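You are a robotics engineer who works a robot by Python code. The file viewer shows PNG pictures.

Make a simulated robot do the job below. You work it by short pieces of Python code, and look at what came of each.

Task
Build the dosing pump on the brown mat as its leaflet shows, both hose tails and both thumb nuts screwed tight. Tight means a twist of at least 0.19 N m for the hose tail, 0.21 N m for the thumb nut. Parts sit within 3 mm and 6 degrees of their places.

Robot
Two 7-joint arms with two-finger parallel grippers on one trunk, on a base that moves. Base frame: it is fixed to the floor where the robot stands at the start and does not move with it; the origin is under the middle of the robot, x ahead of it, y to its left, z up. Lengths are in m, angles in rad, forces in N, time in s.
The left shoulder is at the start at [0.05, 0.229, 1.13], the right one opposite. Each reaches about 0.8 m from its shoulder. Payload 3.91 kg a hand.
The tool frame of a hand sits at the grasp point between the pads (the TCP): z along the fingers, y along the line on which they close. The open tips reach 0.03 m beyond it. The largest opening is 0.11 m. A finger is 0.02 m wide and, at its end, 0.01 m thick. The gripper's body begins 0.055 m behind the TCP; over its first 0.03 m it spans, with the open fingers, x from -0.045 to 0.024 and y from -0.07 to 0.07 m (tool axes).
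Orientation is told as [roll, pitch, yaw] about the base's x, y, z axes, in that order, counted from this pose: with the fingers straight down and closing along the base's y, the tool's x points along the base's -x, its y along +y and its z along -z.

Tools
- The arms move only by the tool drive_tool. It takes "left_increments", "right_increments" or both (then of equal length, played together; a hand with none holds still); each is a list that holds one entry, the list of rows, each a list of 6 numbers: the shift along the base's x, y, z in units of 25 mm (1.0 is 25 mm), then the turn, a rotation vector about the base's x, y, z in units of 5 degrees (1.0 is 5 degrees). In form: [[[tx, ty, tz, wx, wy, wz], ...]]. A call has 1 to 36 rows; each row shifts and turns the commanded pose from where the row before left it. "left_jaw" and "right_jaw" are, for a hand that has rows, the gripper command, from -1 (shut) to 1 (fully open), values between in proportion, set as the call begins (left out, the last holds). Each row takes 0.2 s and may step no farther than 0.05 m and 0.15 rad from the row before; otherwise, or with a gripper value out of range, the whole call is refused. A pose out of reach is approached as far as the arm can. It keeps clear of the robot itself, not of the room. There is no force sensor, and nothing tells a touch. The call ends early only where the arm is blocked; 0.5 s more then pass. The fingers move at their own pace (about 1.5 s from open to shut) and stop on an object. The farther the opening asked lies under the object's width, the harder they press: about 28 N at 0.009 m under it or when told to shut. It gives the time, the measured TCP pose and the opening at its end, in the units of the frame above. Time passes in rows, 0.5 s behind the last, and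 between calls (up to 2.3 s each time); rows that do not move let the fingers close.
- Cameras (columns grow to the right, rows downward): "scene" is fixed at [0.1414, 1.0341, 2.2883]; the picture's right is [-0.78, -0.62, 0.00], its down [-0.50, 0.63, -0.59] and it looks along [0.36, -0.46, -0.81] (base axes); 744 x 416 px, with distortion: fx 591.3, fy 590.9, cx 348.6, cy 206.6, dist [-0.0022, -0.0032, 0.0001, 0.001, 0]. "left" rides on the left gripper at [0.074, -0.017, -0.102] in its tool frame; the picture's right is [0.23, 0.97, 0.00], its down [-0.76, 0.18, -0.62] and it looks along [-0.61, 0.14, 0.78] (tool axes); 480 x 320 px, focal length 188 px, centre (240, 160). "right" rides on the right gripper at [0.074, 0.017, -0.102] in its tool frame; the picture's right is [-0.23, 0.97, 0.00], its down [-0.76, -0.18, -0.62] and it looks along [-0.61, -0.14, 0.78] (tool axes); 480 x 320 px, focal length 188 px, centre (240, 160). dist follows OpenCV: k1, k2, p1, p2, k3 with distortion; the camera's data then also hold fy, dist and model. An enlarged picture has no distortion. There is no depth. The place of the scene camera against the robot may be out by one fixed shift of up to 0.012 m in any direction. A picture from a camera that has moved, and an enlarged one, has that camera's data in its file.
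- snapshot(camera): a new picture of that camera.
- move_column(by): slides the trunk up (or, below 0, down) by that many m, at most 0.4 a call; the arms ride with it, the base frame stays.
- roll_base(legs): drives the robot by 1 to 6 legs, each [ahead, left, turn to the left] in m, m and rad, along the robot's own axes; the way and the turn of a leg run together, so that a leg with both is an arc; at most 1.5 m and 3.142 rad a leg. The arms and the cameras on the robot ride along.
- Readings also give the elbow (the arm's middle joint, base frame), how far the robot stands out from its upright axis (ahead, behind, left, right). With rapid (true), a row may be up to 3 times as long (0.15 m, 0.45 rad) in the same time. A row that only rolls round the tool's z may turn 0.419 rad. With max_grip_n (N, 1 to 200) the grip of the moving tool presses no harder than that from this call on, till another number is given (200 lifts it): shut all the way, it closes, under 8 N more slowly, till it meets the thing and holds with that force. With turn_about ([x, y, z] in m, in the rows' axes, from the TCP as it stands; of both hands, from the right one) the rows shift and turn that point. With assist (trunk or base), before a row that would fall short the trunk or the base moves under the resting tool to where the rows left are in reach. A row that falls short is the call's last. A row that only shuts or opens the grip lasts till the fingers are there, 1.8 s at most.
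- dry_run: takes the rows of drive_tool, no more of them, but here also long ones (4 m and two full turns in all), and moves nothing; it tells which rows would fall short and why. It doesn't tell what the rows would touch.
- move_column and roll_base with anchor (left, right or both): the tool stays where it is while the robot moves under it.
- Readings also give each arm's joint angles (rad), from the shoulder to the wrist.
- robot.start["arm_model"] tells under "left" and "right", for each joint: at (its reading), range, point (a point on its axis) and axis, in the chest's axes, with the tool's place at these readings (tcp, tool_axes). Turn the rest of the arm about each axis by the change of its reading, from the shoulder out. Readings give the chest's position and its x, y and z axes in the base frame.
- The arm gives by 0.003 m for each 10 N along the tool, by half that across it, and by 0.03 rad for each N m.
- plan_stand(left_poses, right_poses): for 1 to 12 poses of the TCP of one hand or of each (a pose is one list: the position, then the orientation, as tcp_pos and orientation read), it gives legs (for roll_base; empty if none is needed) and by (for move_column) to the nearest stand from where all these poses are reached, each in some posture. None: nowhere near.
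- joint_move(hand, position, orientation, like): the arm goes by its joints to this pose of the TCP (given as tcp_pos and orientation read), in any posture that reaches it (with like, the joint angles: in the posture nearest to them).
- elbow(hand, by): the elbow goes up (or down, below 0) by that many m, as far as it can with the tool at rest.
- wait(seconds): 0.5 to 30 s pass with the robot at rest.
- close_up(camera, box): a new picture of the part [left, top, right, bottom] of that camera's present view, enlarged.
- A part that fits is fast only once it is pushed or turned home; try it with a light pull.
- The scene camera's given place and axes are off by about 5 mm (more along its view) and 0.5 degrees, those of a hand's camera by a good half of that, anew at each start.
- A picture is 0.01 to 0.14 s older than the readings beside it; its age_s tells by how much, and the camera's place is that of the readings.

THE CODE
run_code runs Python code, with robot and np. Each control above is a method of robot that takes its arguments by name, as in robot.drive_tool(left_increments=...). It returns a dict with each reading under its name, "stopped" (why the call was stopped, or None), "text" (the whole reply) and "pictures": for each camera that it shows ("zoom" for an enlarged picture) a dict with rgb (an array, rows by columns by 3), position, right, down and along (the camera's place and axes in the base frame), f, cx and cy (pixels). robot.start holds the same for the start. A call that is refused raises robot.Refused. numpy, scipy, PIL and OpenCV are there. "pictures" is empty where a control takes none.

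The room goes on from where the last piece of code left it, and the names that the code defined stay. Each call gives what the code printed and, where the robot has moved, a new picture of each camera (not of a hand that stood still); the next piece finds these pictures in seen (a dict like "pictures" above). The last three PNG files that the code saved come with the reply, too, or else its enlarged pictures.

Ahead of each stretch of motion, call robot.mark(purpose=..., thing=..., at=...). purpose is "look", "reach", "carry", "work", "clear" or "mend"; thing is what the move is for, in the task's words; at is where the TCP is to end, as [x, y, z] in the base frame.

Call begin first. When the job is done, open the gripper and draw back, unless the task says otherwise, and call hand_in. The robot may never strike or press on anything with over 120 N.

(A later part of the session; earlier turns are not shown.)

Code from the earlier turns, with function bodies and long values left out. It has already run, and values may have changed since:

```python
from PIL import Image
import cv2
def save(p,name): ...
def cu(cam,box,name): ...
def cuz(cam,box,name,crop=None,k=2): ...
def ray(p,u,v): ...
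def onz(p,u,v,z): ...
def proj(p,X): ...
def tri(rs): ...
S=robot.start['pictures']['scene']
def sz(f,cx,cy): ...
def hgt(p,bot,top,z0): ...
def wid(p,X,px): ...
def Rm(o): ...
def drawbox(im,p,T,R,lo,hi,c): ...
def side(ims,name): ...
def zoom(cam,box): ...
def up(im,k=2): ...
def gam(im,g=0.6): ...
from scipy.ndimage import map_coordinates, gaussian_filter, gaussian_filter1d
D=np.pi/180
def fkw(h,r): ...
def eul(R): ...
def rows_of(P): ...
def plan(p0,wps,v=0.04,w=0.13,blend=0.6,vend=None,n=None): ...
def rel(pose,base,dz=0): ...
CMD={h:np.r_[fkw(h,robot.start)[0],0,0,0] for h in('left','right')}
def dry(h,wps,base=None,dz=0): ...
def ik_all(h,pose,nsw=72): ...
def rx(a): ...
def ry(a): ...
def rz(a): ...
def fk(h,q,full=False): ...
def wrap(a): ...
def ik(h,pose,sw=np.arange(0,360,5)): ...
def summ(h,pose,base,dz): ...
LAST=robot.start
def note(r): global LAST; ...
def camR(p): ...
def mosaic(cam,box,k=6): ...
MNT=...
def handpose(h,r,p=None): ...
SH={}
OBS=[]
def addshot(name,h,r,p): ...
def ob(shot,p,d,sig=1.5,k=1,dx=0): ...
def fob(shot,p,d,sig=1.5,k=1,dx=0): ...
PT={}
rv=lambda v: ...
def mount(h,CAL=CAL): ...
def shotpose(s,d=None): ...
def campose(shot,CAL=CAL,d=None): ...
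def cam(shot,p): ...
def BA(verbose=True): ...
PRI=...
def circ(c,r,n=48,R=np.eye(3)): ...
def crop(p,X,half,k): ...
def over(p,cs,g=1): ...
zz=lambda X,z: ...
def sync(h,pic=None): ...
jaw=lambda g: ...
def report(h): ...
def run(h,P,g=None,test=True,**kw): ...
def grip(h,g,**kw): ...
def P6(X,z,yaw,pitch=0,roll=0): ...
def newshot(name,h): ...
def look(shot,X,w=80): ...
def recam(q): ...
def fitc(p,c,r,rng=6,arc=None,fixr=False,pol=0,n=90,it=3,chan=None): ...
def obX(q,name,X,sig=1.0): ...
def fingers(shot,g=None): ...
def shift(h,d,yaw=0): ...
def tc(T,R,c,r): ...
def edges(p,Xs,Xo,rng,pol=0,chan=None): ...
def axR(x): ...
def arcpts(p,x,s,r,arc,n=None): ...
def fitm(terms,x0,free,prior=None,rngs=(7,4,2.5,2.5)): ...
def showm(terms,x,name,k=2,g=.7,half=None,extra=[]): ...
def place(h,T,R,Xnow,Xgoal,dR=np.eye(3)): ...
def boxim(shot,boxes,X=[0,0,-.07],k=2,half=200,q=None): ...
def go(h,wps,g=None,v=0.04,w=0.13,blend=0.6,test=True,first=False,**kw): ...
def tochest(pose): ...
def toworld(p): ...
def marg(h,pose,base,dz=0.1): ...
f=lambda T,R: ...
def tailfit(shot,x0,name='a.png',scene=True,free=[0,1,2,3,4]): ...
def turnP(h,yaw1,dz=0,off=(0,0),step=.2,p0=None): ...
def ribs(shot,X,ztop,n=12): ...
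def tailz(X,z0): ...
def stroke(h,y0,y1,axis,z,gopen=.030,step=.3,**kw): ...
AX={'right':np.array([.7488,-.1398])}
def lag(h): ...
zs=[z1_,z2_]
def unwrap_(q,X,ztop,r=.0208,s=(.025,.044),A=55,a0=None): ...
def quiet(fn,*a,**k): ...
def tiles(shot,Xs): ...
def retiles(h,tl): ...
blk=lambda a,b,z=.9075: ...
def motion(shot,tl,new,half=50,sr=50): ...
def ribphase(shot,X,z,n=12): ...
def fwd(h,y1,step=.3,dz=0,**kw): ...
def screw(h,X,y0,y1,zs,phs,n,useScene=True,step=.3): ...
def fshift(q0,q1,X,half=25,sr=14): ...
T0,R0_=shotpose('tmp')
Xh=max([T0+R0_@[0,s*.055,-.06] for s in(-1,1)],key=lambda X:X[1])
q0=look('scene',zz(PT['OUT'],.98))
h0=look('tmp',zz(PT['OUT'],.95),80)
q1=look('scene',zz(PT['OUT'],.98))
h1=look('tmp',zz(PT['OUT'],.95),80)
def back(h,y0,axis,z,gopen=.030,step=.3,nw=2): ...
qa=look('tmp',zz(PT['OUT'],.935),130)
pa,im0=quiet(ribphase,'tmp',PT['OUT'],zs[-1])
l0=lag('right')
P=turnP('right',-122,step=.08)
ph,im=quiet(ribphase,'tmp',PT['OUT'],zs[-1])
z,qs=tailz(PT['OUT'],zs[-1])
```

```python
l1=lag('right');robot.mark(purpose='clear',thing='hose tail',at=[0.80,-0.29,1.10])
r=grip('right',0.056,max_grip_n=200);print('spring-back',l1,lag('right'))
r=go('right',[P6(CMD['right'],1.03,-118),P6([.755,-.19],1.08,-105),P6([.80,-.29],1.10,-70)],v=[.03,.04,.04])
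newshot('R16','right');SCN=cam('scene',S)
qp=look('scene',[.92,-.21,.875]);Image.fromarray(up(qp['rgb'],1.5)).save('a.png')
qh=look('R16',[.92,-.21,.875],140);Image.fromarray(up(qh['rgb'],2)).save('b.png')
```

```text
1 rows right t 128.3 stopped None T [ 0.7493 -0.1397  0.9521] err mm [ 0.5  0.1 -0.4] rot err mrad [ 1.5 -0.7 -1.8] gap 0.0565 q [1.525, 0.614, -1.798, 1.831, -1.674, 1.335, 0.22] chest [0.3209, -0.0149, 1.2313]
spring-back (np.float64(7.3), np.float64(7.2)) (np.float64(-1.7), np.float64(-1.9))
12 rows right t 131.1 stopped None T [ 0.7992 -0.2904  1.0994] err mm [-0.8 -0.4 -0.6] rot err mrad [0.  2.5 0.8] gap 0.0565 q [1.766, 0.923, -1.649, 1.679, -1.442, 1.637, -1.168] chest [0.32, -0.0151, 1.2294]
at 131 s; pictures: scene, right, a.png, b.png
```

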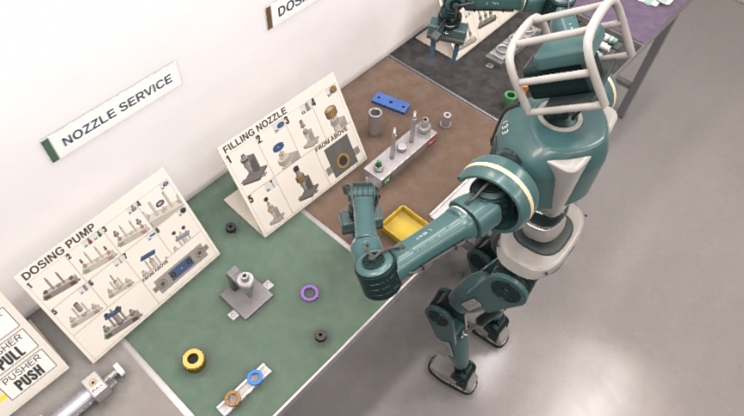

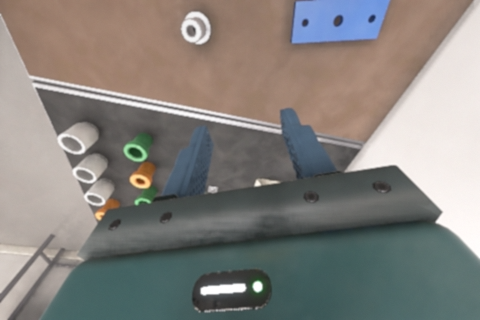

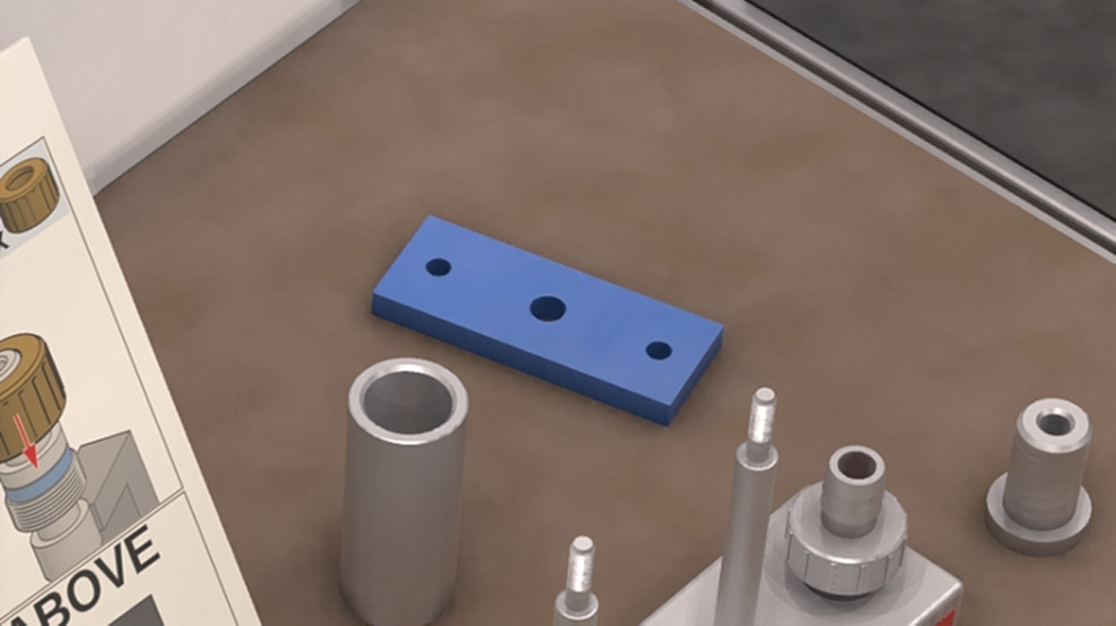

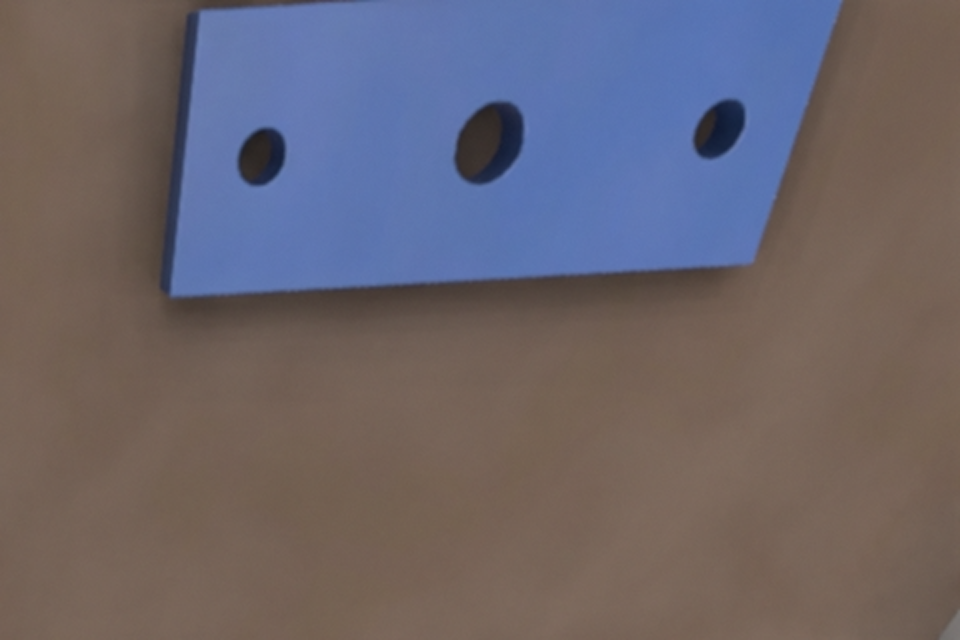

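```python
ob('scene',qp,dict(h1=(438,267),hc=(547,308),h2=(658,350),st1=(581,543),st2=(764,395)),1,1.5);ob('R16',qh,dict(h2=(261,156),hc=(489,142),h1=(719,128)),1,2)
PRI+=[lambda P:(P['h1'][2]-P['h2'][2])/.0002,lambda P:(P['h1'][2]-P['hc'][2])/.0002,lambda P:(P['st1']-P['sh1'])[:2]/.0003,lambda P:(P['st1'][2]-P['st2'][2])/.0002]
SH.pop('tmp',None);PT['st1']=zz(PT['sh1'],1.038);sd=BA()
for n in('IN','OUT','boss','st1','st2','sh1','cyl','h1','hc','h2'): print(n,PT[n].round(4),(sd[n]*1e3).round(1))
robot.mark(purpose='carry',thing='hose tail',at=[0.7667,0.0745,0.975])
X=PT['IN']
r=go('left',[P6(CMD['left'],0.99,140),P6([.68,.24],1.085,140),P6(X+[-.003,.01,0],1.085,139),P6(X,1.05,139),P6(X,1.006,139)],v=[.035,.04,.04,.03,.02])
newshot('L10','left');T,R=shotpose('L10')
qa=look('L10',T+R@[0,0,.055],120);qs=look('scene',T+R@[0,0,.05])
f=lambda T,R,z=.0095:[tc(T,R,[0,0,z],.0067),tc(T,R,[0,0,z+.0274],.0202),tc(T,R,[0,0,z+.0436],.0202)]
cs=f(T,R)+[(X,.0136),(zz(X,.9075),.015)]
side([up(over(qa,cs,.7),1.5),over(crop(qs,T+R@[0,0,.05],80,3),cs,.7)],'a.png')
```

```text
rms 0.38
left [-4.  -0.4  2.8 -2.9 -0.7  0.7] +- [0.3 0.2 0.9 1.2 0.9 0.9]
right [-0.3 -3.4 -1.1 -3.8 -0.7 -3.5] +- [0.4 0.3 1.  1.5 1.3 1.2]
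scene [-0.7 -4.9 -4.1 -2.4  6.4 -3.3] +- [2.7 2.3 3.1 1.9 1.6 0.9]
fin [-0.2  0.8 -0.2] +- [0.1 0.1 0.9]
  outlier R1 OUT [-0.9  2.8]
IN [0.7668 0.0746 0.927 ] [0.4 0.4 1.1]
OUT [ 0.7483 -0.1405  0.9271] [0.3 0.4 1.1]
boss [ 0.7576 -0.0329  0.9236] [0.3 0.4 1.3]
st1 [0.7617 0.0128 1.038 ] [0.5 0.5 1.1]
st2 [ 0.7538 -0.0788  1.038 ] [0.4 0.4 1.1]
sh1 [0.7615 0.0127 1.0102] [0.5 0.5 1.2]
cyl [ 0.8902 -0.0707  0.9562] [0.6 0.5 1.1]
h1 [ 0.9701 -0.2041  0.8727] [0.8 0.7 1.5]
hc [ 0.9246 -0.212   0.8727] [0.7 0.7 1.5]
h2 [ 0.879  -0.22    0.8727] [0.7 0.7 1.5]
16 rows left t 134.6 stopped None T [0.7645 0.0734 1.0062] err mm [-2.3 -1.2  0.2] rot err mrad [-1.9  1.1 -3.4] gap 0.0199 q [1.517, 0.525, -1.597, 1.758, -1.625, 1.525, 0.52] chest [0.3189, -0.016, 1.226]
at 135 s; pictures: scene, left, a.png
```

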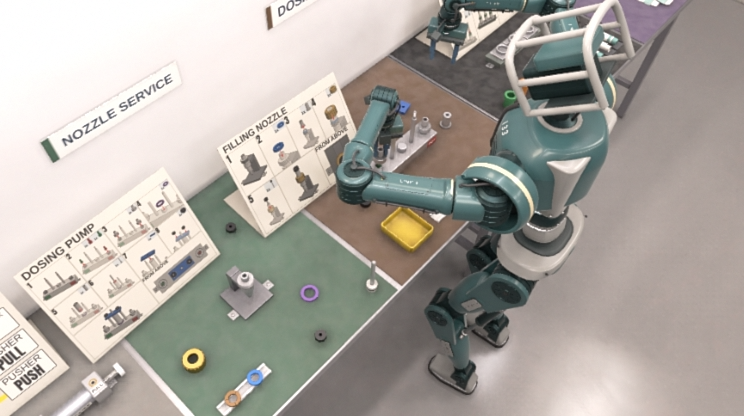

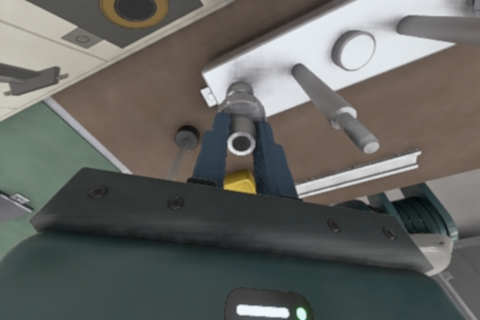

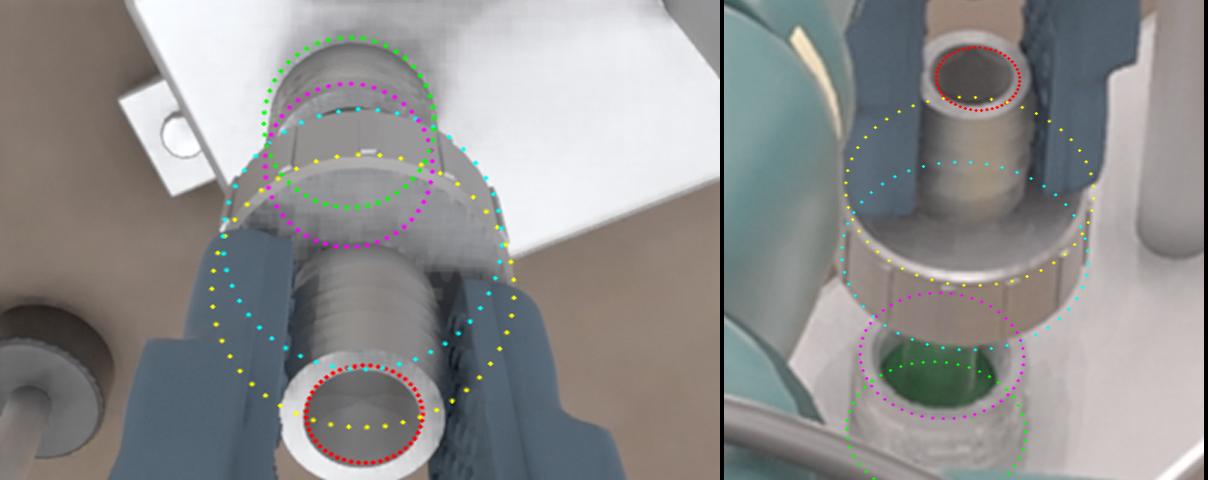

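```python
x1=fitm([(qa,0,.0136,(-55,55),-1),(qa,.0195,.015,(-70,70),1)],[*PT['IN']+[-.001,0,0],0,0],[0,1],rngs=(4,3,2))
x2=fitm([(qs,0,.0116,(-80,80),1),(qs,0,.0136,(-80,80),-1)],[*PT['IN'],0,0],[0,1],rngs=(2,1.5))
qb=look('L10',PT['boss'],80);qc=look('L10',PT['st1'],80)
xb=fitm([(qb,0,.013,(-180,180),0)],[*PT['boss'],0,0],[0,1],rngs=(5,3,2));xs1=fitm([(qc,0,.003,(-180,180),-1)],[*PT['st1'],0,0],[0,1],rngs=(10,5,3))
side([up(over(qb,[(xb[:3],.013),(zz(xb,.9075),.015)]),1.2),up(over(qc,[(xs1[:3],.003)]),1.2)],'b.png')
obX(qa,'IN',x1[:3]);obX(qs,'IN',x2[:3],.7);obX(qc,'st1',xs1[:3],1.5);sd=BA(False);qa=recam(qa);qs=recam(qs);T,R=shotpose('L10')
tt=[(qa,0,.0067,(-180,180),1),(qs,0,.0067,(-180,180),1),(qa,.0274,.0202,(-45,45),0),(qs,.0274,.0202,(-50,60),-1),(qa,.0436,.0202,(-40,40),0),(qs,.0436,.0202,(-60,60),0)]
xt=fitm(tt,[*(T+R@[0,0,.009]),0,0],[0,1,2,3,4],rngs=(3,2,2),prior=lambda x:[x[3]/.01,x[4]/.01]);showm(tt,xt,'a.png')
tailT=R.T@(xt[:3]-T);foot=xt[:3]-axR(xt)[:,2]*.0436;print((tailT*1e3).round(1),'foot',foot.round(4),'port',PT['IN'].round(4),'T',T.round(4))
```

```text
fit [0.7658 0.0744 0.927  0.     0.    ] med res [0.14, 0.23]
  fit [0.767  0.0746 0.927  0.     0.    ] med res [0.27, 0.01]
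  fit [ 0.7576 -0.0333  0.9236  0.      0.    ] med res [0.0]
  fit [0.7616 0.0129 1.038  0.     0.    ] med res [0.39]
  fit [ 7.651e-01  7.410e-02  9.978e-01  6.000e-04 -5.800e-03] med res [0.26, 0.3, 0.41, 0.24, 0.34, 0.22]
[-0.2 -0.3  8.8] foot [0.7654 0.0741 0.9542] port [0.7666 0.0746 0.9272] T [0.7651 0.0738 1.0066]
at 135 s; pictures: b.png, a.png
```

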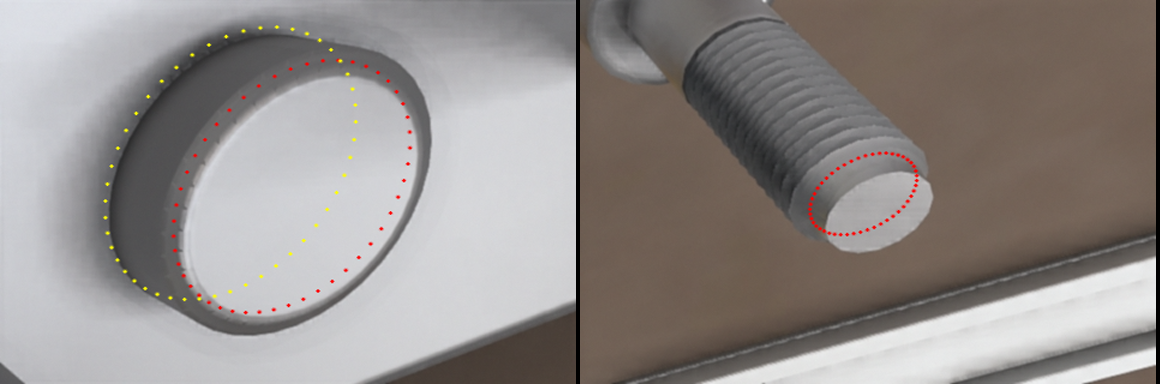

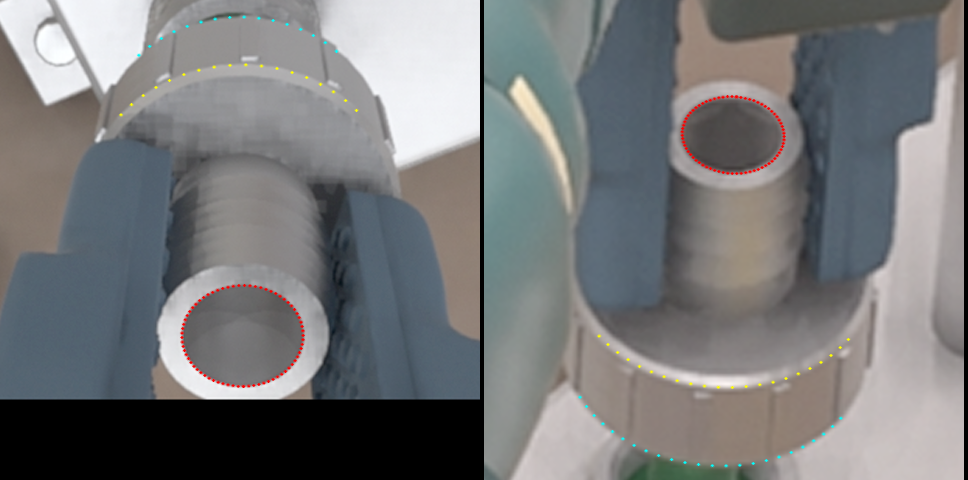

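```python
OBS.pop();ob('L10',qc,dict(st1=(879,211)),1.5,1.2,580);sd=BA();T,R=shotpose('L10')
foot=T+R@(tailT+[0,0,.0436]);d=PT['IN']-foot;print(d.round(4),PT['st1'].round(4))
r=go('left',[shift('left',[d[0],d[1],-.006]),shift('left',[d[0],d[1],-.0345])],v=.008,blend=.4)
newshot('L11','left');T,R=shotpose('L11');xt,qa=tailfit('L11',[*(T+R@tailT),0,0])
```

```text
rms 0.39
left [-4.  -0.4  2.8 -2.9 -0.9  0.6] +- [0.3 0.2 0.9 1.2 0.9 0.9]
right [-0.3 -3.3 -1.2 -4.  -1.  -3.5] +- [0.3 0.2 1.  1.5 1.3 1.2]
scene [-1.1 -5.  -3.9 -2.4  6.2 -3.2] +- [2.6 2.3 3.1 1.9 1.6 0.9]
fin [-0.2  0.8 -0.2] +- [0.1 0.1 0.9]
  outlier R1 OUT [-0.8  2.8]
[ 0.0016  0.0004 -0.0263] [0.7613 0.0128 1.0384]
6 rows left t 136.0 stopped None T [0.7676 0.0738 0.9755] err mm [-0.8 -1.3  4. ] rot err mrad [-3.9  0.6 -4.9] gap 0.0188 q [1.463, 0.515, -1.628, 1.728, -1.677, 1.475, 0.503] chest [0.3186, -0.0154, 1.2264]
  fit [0.7683 0.0735 0.9671 0.0323 0.0366] med res [0.23, 0.3, 0.21, 0.13, 0.08]
at 136 s; pictures: scene, left, a.png
```

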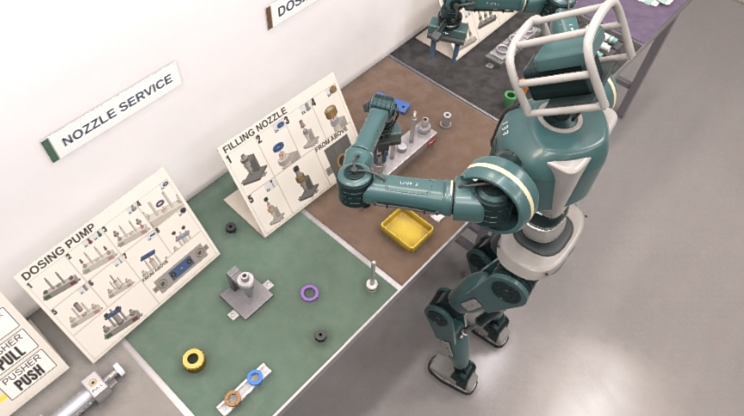

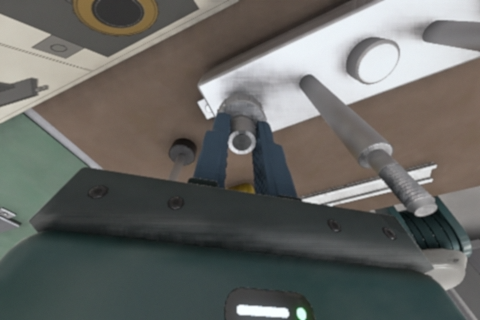

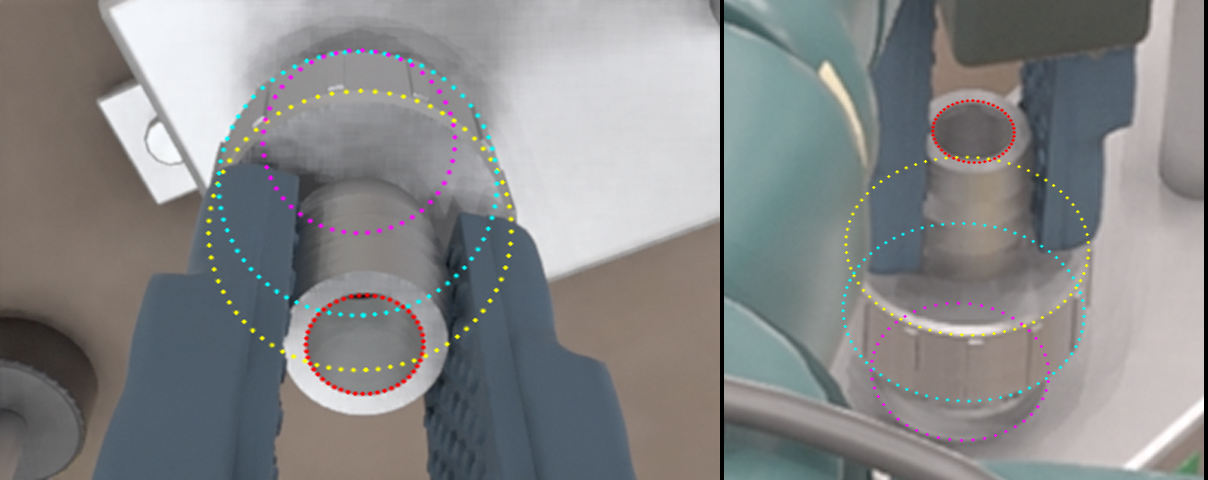

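```python
qa=look('L11',xt[:3]-[0,0,.028],100);qs=look('scene',xt[:3]-[0,0,.028])
qc=look('L11',PT['st1'],80);qb=look('L11',PT['boss'],80)
side([up(over(qb,[(PT['boss'],.013),(zz(PT['boss'],.9075),.015)]),1.2),up(over(qc,[(PT['st1'],.003)]),1.2)],'b.png')
tt=[(qa,0,.0067,(-180,180),1),(qs,0,.0067,(-180,180),1),(qs,0,.0094,(-60,60),-1),(qa,.0274,.0202,(-45,45),0),(qs,.0274,.0202,(-40,70),-1),(qa,.0436,.0202,(-40,40),0),(qs,.0436,.0202,(-40,70),0)]
xt=fitm(tt,[.767,.074,.966,0,0],[0,1,2,3,4],rngs=(6,4,3,2,2),prior=lambda x:[x[3]/.05,x[4]/.05]);showm(tt,xt,'a.png',extra=[(zz(PT['IN'],.9075),.015)])
print('foot',(xt[:3]-axR(xt)[:,2]*.0436).round(4),(R.T@(xt[:3]-T)*1e3).round(1))
side([up(gam(qa['rgb'],.7),1.5),crop(qs,xt[:3]-[0,0,.03],70,4)['rgb']],'c.png')
```

```text
fit [0.7683 0.0735 0.9671 0.0298 0.0395] med res [0.28, 0.26, 0.1, 0.45, 0.29, 0.29, 0.05]
foot [0.7666 0.0748 0.9236] [ 1.  -0.2  8.7]
at 136 s; pictures: b.png, a.png, c.png
```

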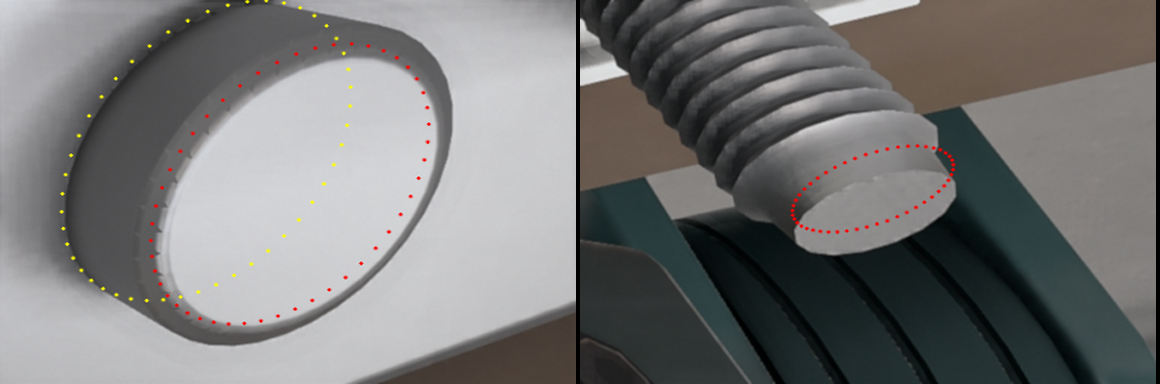

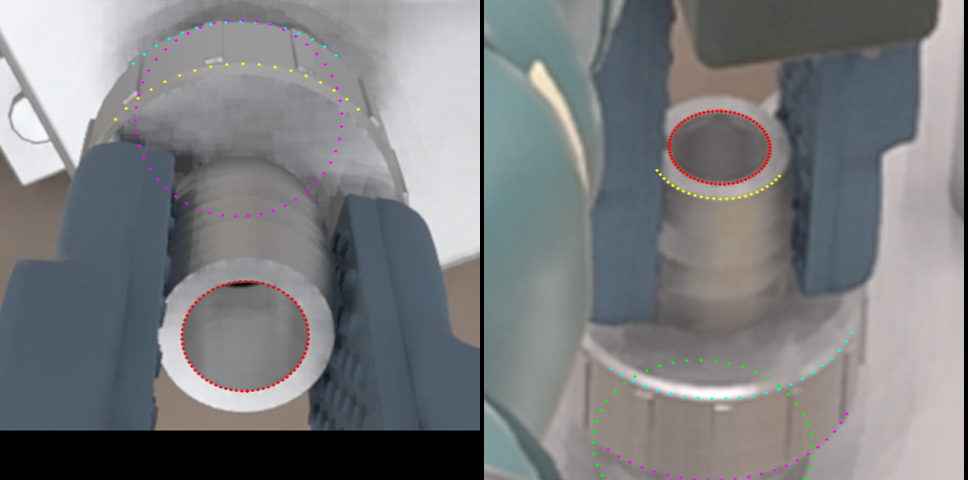

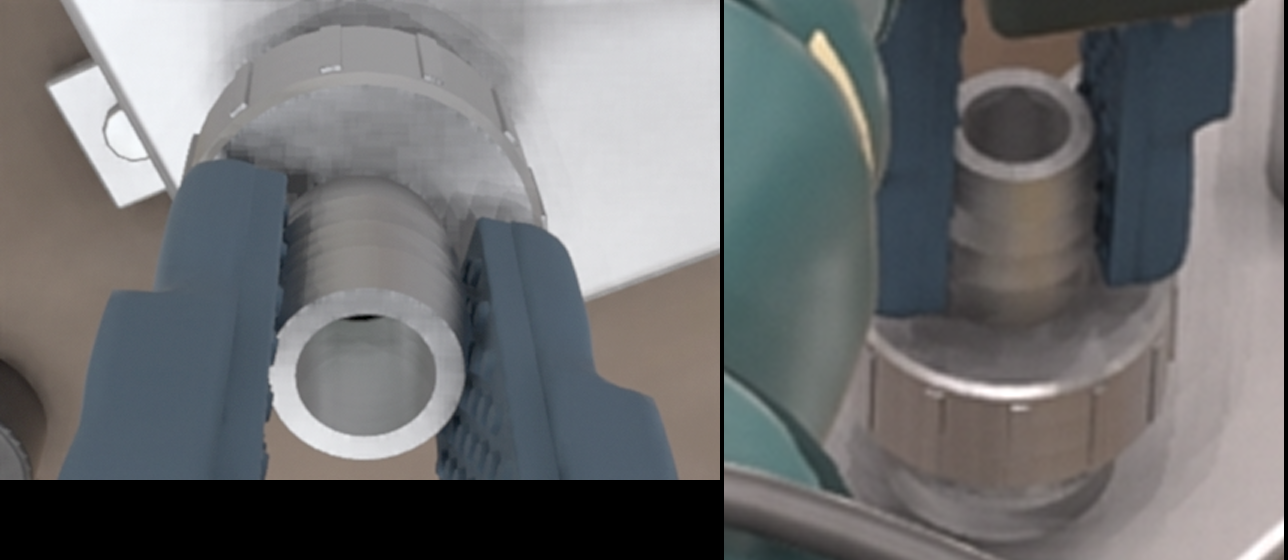

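```python
robot.mark(purpose='work',thing='hose tail',at=[0.7667,0.0745,0.972])
AX['left']=np.array([.7672,.0754])
p=CMD['left'].copy();p[:2]=AX['left'];p[2]=.9725
r=run('left',np.array([CMD['left'],p,p]),0.028)
newshot('L12','left');T,R=shotpose('L12')
def tailfit(shot,x0,name='a.png'):
    qa=look(shot,np.array(x0[:3])-[0,0,.028],110);qs=look('scene',np.array(x0[:3])-[0,0,.028])
    tt=[(qa,0,.0067,(-180,180),1),(qs,0,.0067,(-180,180),1),(qa,.0274,.0202,(-45,45),0),(qs,.0274,.0202,(-40,70),-1),(qa,.0436,.0202,(-40,40),0),(qs,.0436,.0202,(-40,70),0)]
    x=fitm(tt,x0,[0,1,2,3,4],rngs=(6,4,3,2,2),prior=lambda x:[x[3]/.05,x[4]/.05]);showm(tt,x,name);print('foot',(x[:3]-axR(x)[:,2]*.0436).round(4));return x
xt=tailfit('L12',[.7668,.0746,.966,0,0])
```

```text
2 rows left t 136.9 stopped None T [0.7684 0.0746 0.9729] err mm [ 1.2 -0.8  0.4] rot err mrad [-1.   0.6 -4.6] gap 0.0281 q [1.461, 0.517, -1.632, 1.731, -1.682, 1.473, 0.506] chest [0.3208, -0.0149, 1.2261]
  fit [ 0.7666  0.075   0.9662 -0.006  -0.0026] med res [0.24, 0.22, 0.28, 0.13, 0.19, 0.13]
foot [0.7667 0.0747 0.9226]
at 137 s; pictures: scene, left, a.png
```

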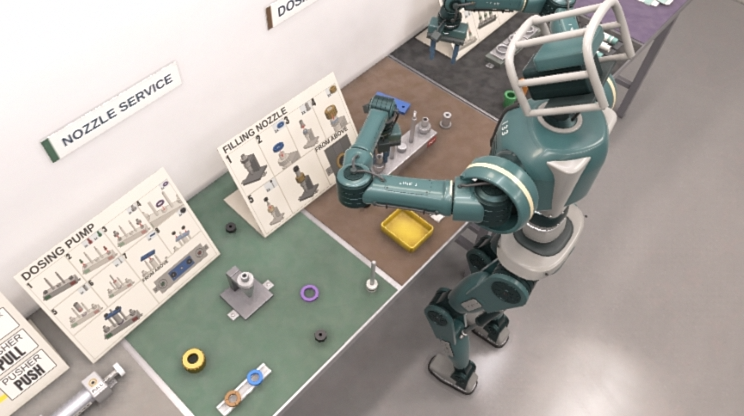

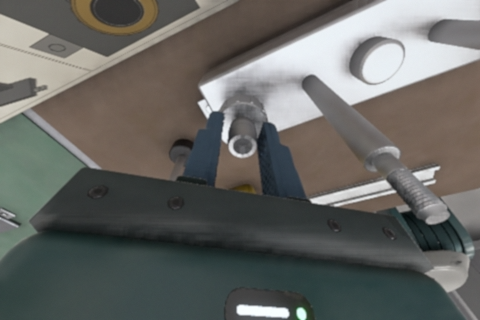

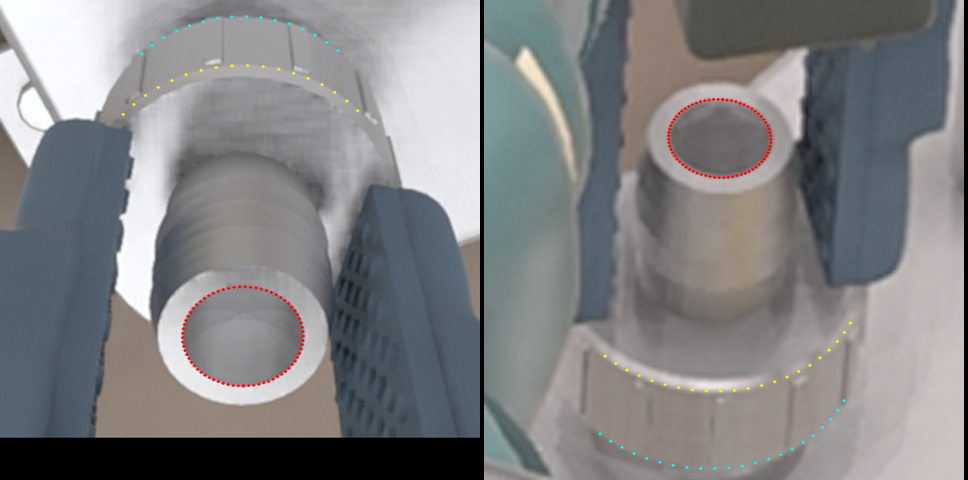

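```python
def intool(shot,X,z):
    q=look(shot,zz(X,z-.01),80);x=quiet(fitm,[(q,0,.0067,(-180,180),1)],[X[0],X[1],z,0,0],[0,1],rngs=(9,4,2));T,R=shotpose(shot);return x[:3]-T
d=intool('L12',PT['IN'],.9662);print(d.round(4));AX['left']=CMD['left'][:2]+d[:2]*.8;print(AX)
pa,im0=quiet(ribphase,'L12',PT['IN'],.9662)
p=CMD['left'].copy();p[:2]=AX['left'];p2=p.copy();p2[2]-=.002
P=turnP('left',31,0,step=.2,p0=p2)
r=run('left',np.vstack([CMD['left'],p,p,p,P]),0.0)
newshot('tmp','left');d=intool('tmp',PT['IN'],.9656);print(d.round(4))
z,qs=tailz(PT['IN'],.9656);ph,im=quiet(ribphase,'tmp',PT['IN'],z);print('adv',(pa-ph)%30,lag('left'))
zsL=[z];phL=[ph];Image.fromarray(np.vstack([im0,im])).save('a.png');side([over(crop(qs,zz(PT['IN'],.935),70,3.4),[(zz(PT['IN'],z-.0436),.0202)])],'b.png')
```

```text
[-0.0011 -0.0001 -0.0066]
{'right': array([ 0.7488, -0.1398]), 'left': array([0.76635225, 0.07530807])}
15 rows left t 140.7 stopped None T [0.7658 0.074  0.9731] err mm [-0.6 -1.3  2.6] rot err mrad [ 0.8 -0.6  1.3] gap 0.019 q [1.489, 0.513, -1.682, 1.735, -1.667, 1.435, -1.365] chest [0.3196, -0.0148, 1.2306]
[ 0.001   0.0004 -0.0077]
  fit [0.7667 0.0746 0.965  0.     0.    ] med res [0.0]
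adv 18.99705578227747 (np.float64(1.9), np.float64(0.0))
at 141 s; pictures: scene, left, a.png, b.png
```

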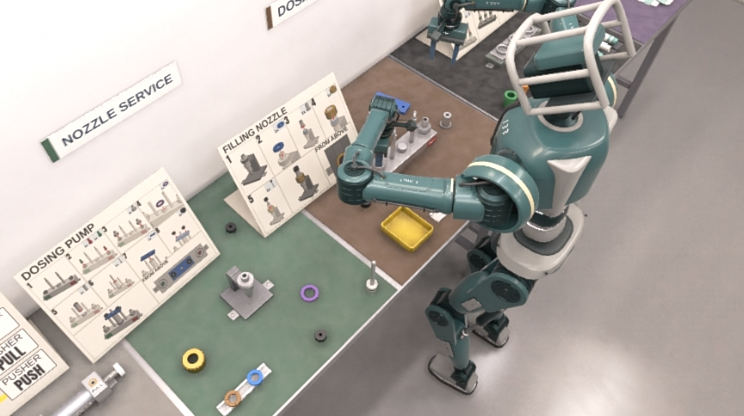

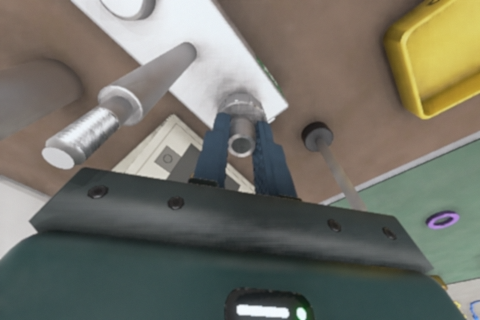

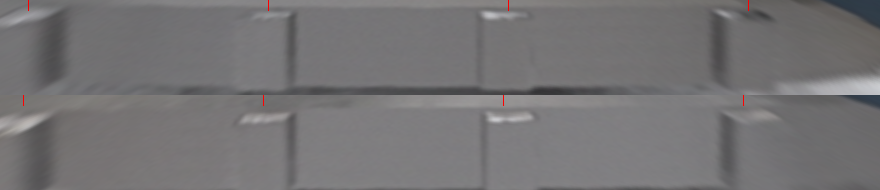

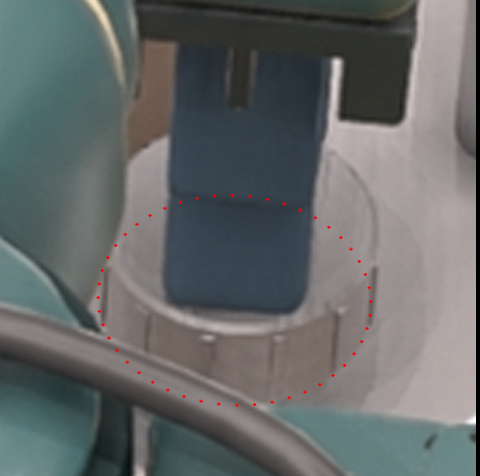

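```python
def tailz(X,z0):
    qs=look('scene',zz(X,z0-.03))
    x=fitm([(qs,.0274,.0202,(-15,60),-1),(qs,.0436,.0202,(15,65),0)] if X[1]>0 else [(qs,.0436,.0202,(-60,60),-1)],[X[0],X[1],z0,0,0],[2],rngs=(2.5,2,1.5));return x[2],qs
def screw(h,X,y0,y1,zs,phs,n,step=.3):
    ims=[]
    for i in range(n):
        quiet(back,h,y0,AX[h],zs[-1]+.0065,nw=1)
        r=quiet(fwd,h,y1,step)
        newshot('tmp',h)
        z=quiet(tailz,X,zs[-1]-.0005)[0]
        zs.append(z);ph,im=quiet(ribphase,'tmp',X,z);ims.append(im)
        adv=(phs[-1]-ph)%30;print('t',r['t'],r['stopped'],'gap',r[h+'_finger_gap'],'lag',lag(h),'z',round(z,4),'advance mod 30',round(adv,1));phs.append(ph)
        if r['stopped'] or lag(h)[0]>8 or (len(zs)>2 and zs[-3]-zs[-1]<.0005) or z<.9598: break
    Image.fromarray(np.vstack(ims)).save('a.png')
zsL=[tailz(PT['IN'],.9654)[0]];AX['left']=np.array([.7668,.0754])
screw('left',PT['IN'],139,31,zsL,phL,5)
```

```text
fit [0.7667 0.0746 0.9651 0.     0.    ] med res [0.17, 0.14]
t 146.3 None gap 0.0202 lag (np.float64(1.9), np.float64(0.5)) z 0.9646 advance mod 30 18.1
t 151.9 None gap 0.0197 lag (np.float64(-0.1), np.float64(-0.3)) z 0.964 advance mod 30 17.6
t 157.4 None gap 0.0189 lag (np.float64(-1.1), np.float64(-1.1)) z 0.9636 advance mod 30 9.6
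t 162.6 None gap 0.02 lag (np.float64(-6.1), np.float64(-4.7)) z 0.9629 advance mod 30 17.8
t 167.9 None gap 0.0194 lag (np.float64(-4.1), np.float64(-3.9)) z 0.9622 advance mod 30 18.0
at 168 s; pictures: scene, left, a.png
```

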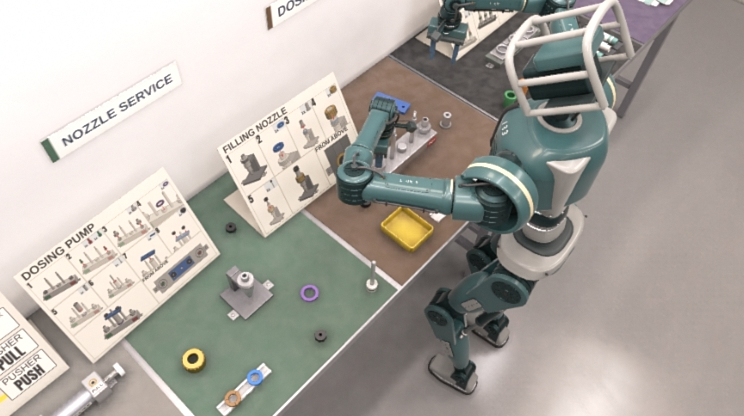

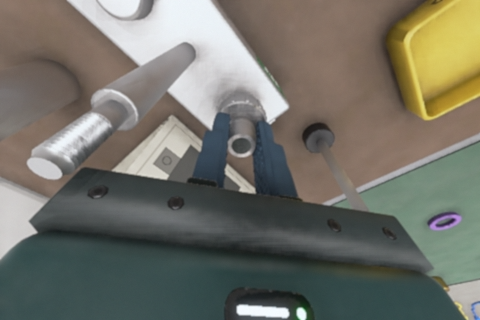

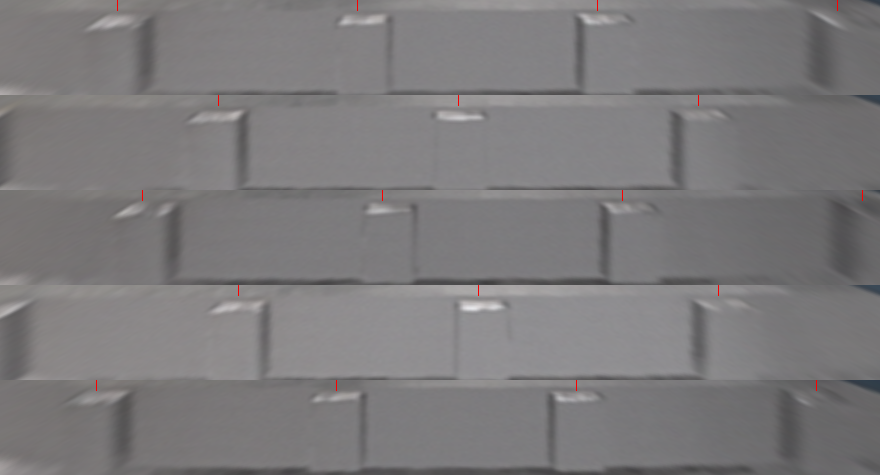

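```python
screw('left',PT['IN'],139,31,zsL,phL,4)
```

```text
t 173.1 None gap 0.0191 lag (np.float64(-2.1), np.float64(-0.2)) z 0.9617 advance mod 30 8.4
t 178.6 None gap 0.0202 lag (np.float64(-0.1), np.float64(3.2)) z 0.9609 advance mod 30 18.1
t 184.2 None gap 0.0196 lag (np.float64(-4.1), np.float64(-3.1)) z 0.9605 advance mod 30 18.1
t 190.2 None gap 0.0191 lag (np.float64(-1.1), np.float64(-1.9)) z 0.96 advance mod 30 9.4
at 190 s; pictures: scene, a.png
```

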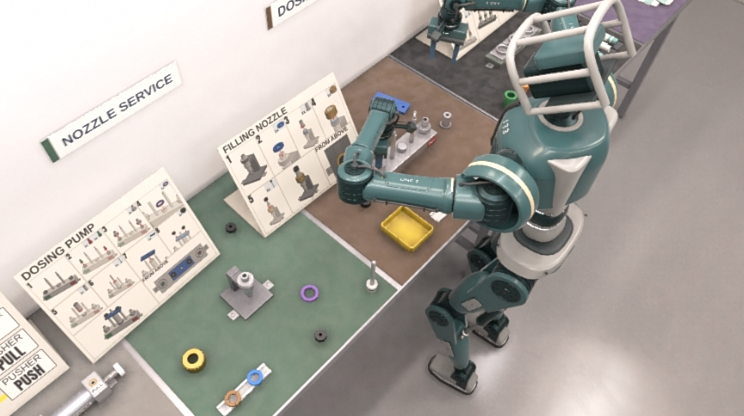

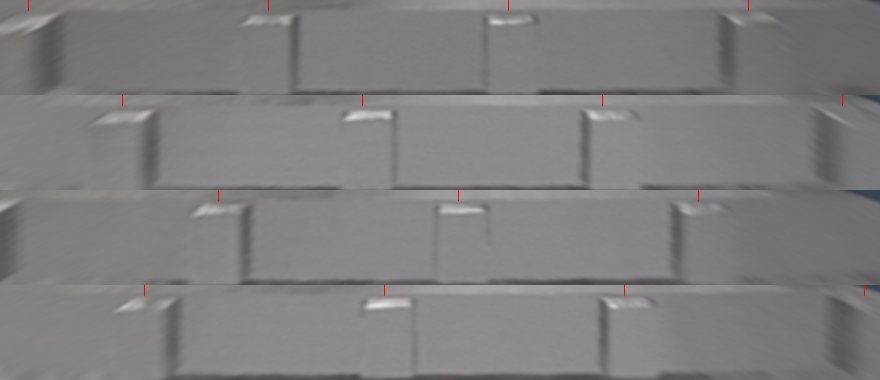

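```python
T,R=shotpose('tmp');t_,Rc=MNT['left']
qs=look('scene',T+R@t_);q=crop(qs,T+R@t_,90,4);im=np.ascontiguousarray(gam(q['rgb'],.7))
drawbox(im,q,T+R@t_,R@Rc,[-.013,-.013,-.022],[.013,.013,0],(255,0,0))
Image.fromarray(im).save('a.png')
B=np.array([[x,y,z] for x in(-.013,.013) for y in(-.013,.013) for z in(-.022,0)])@Rc.T+t_;print(B.round(3))
```

```text
[[ 0.094 -0.035 -0.111]
 [ 0.081 -0.032 -0.094]
 [ 0.074 -0.03  -0.127]
 [ 0.061 -0.027 -0.11 ]
 [ 0.1   -0.01  -0.111]
 [ 0.087 -0.007 -0.094]
 [ 0.08  -0.005 -0.127]
 [ 0.067 -0.002 -0.11 ]]
at 190 s; pictures: a.png
```

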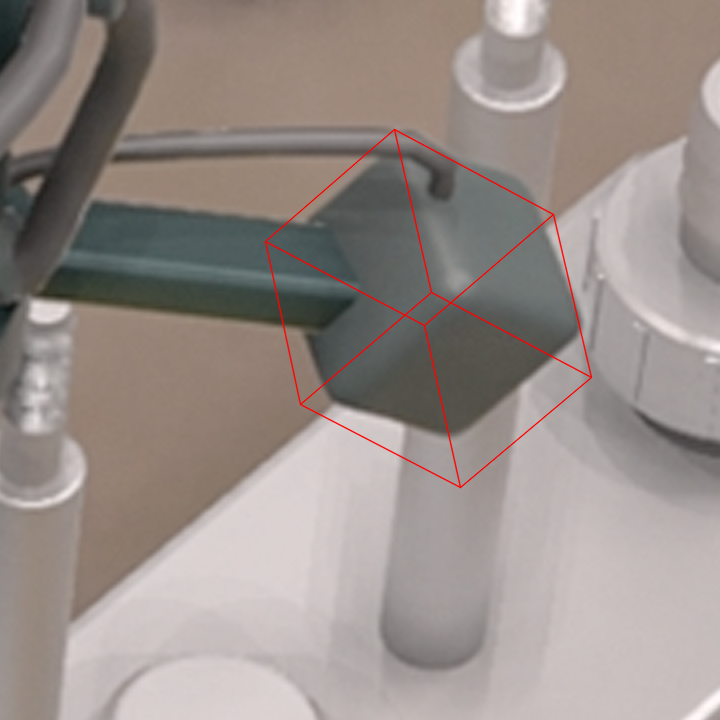

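```python
r=back('left',135,AX['left'],.9535,gopen=.052,nw=3);l0=lag('left')
newshot('tmp','left');pa,im0=quiet(ribphase,'tmp',PT['IN'],zsL[-1]);print(intool('tmp',PT['IN'],zsL[-1]).round(4))
P=turnP('left',33,step=.145);r=run('left',np.vstack([P[:1]]*4+[P]),0.0,max_grip_n=22)
newshot('tmp','left');z,qs=tailz(PT['IN'],zsL[-1]-.0003);ph,im=quiet(ribphase,'tmp',PT['IN'],z);zsL.append(z)
print('lag',l0,lag('left'),'z',round(z,4),'advance',round((pa-ph)%30,1));Image.fromarray(np.vstack([im0,im])).save('b.png')
```

```text
18 rows left t 194.7 stopped None T [0.766  0.0747 0.9546] err mm [-0.8 -0.7  1.1] rot err mrad [-0.3 -0.7 -2.5] gap 0.0519 q [1.417, 0.511, -1.649, 1.719, -1.728, 1.44, 0.44] chest [0.3195, -0.0159, 1.2315]
[-0.      0.0001  0.0053]
18 rows left t 199.1 stopped None T [0.7672 0.0748 0.9548] err mm [ 0.4 -0.6  1.3] rot err mrad [-0.3 -0.2 -1.5] gap 0.0404 q [1.485, 0.506, -1.724, 1.721, -1.676, 1.389, -1.333] chest [0.3207, -0.015, 1.2275]
  fit [0.7667 0.0746 0.96   0.     0.    ] med res [0.0, 0.1]
lag (np.float64(-3.2), np.float64(-1.1)) (np.float64(-2.0), np.float64(-0.6)) z 0.96 advance 27.5
at 199 s; pictures: scene, left, b.png
```

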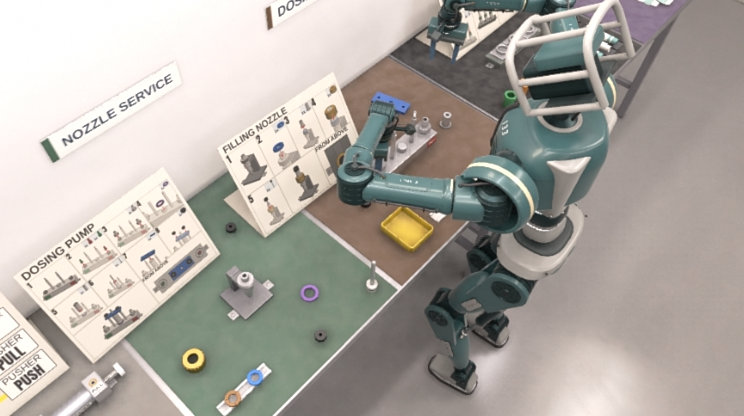

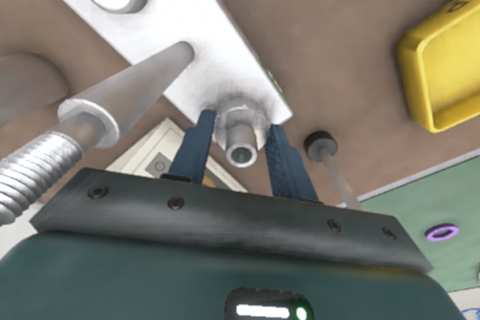

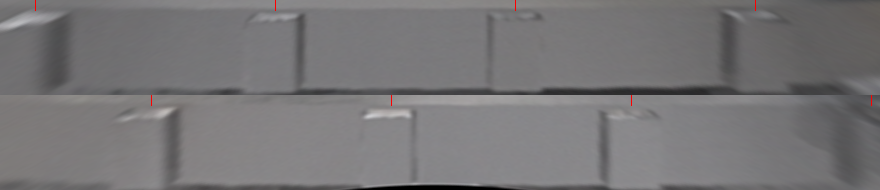

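```python
l1=lag('left');q7=LAST['left_joint angles'][6]
r=grip('left',0.052);print('spring-back',l1,lag('left'),q7,r['left_joint angles'][6])
newshot('tmp','left');ph2,im2=quiet(ribphase,'tmp',PT['IN'],.96);print(ph,ph2)
```

```text
1 rows left t 199.6 stopped None T [0.7672 0.0748 0.9548] err mm [ 0.4 -0.6  1.3] rot err mrad [ 0.8 -1.9 -1.5] gap 0.0523 q [1.485, 0.506, -1.724, 1.721, -1.676, 1.389, -1.335] chest [0.3207, -0.015, 1.2275]
spring-back (np.float64(-2.0), np.float64(-0.6)) (np.float64(-1.0), np.float64(-2.6)) -1.333 -1.335
10.75537929131651 10.662162833471363
at 200 s; pictures: scene, left, 521_zoom.png
```

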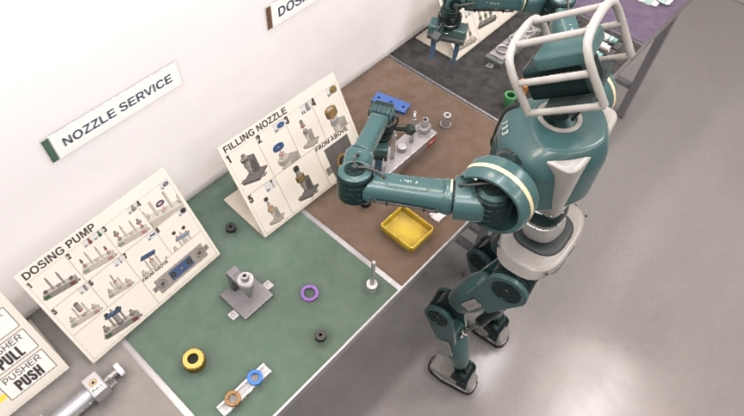

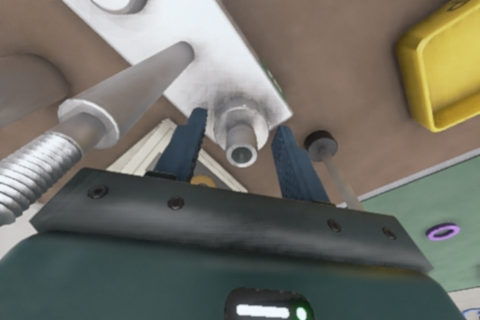

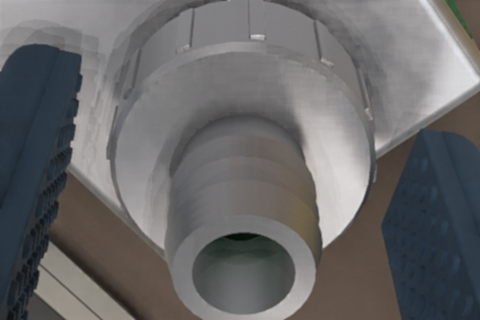

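```python
r=run('left',turnP('left',72,step=.3));l0=lag('left')
P=turnP('left',50,step=.08);r=run('left',np.vstack([P[:1]]*4+[P]),0.0,max_grip_n=22)
newshot('tmp','left');z,qs=tailz(PT['IN'],.9598);ph,im=quiet(ribphase,'tmp',PT['IN'],z);zsL.append(z)
print('lag',l0,lag('left'),'z',round(z,4),'advance',round((ph2-ph+4)%30-4,1));Image.fromarray(np.vstack([im2,im])).save('b.png')
side([over(crop(qs,zz(PT['IN'],.935),70,3.4),[(zz(PT['IN'],z-.0436),.0202)])],'a.png')
```

```text
4 rows left t 200.8 stopped None T [0.7674 0.0746 0.9552] err mm [ 0.6 -0.8  1.7] rot err mrad [-0.3 -0.1 -1.8] gap 0.0523 q [1.463, 0.508, -1.693, 1.719, -1.691, 1.412, -0.658] chest [0.3207, -0.015, 1.2275]
10 rows left t 203.5 stopped None T [0.7671 0.0751 0.9548] err mm [ 0.3 -0.3  1.3] rot err mrad [-0.1 -0.4 16.3] gap 0.0399 q [1.468, 0.51, -1.702, 1.721, -1.689, 1.405, -1.023] chest [0.3205, -0.0151, 1.2275]
  fit [0.7667 0.0746 0.9586 0.     0.    ] med res [0.0, 0.24]
lag (np.float64(-1.6), np.float64(-2.2)) (np.float64(16.3), np.float64(16.3)) z 0.9586 advance -0.1
at 203 s; pictures: scene, left, b.png, a.png
```

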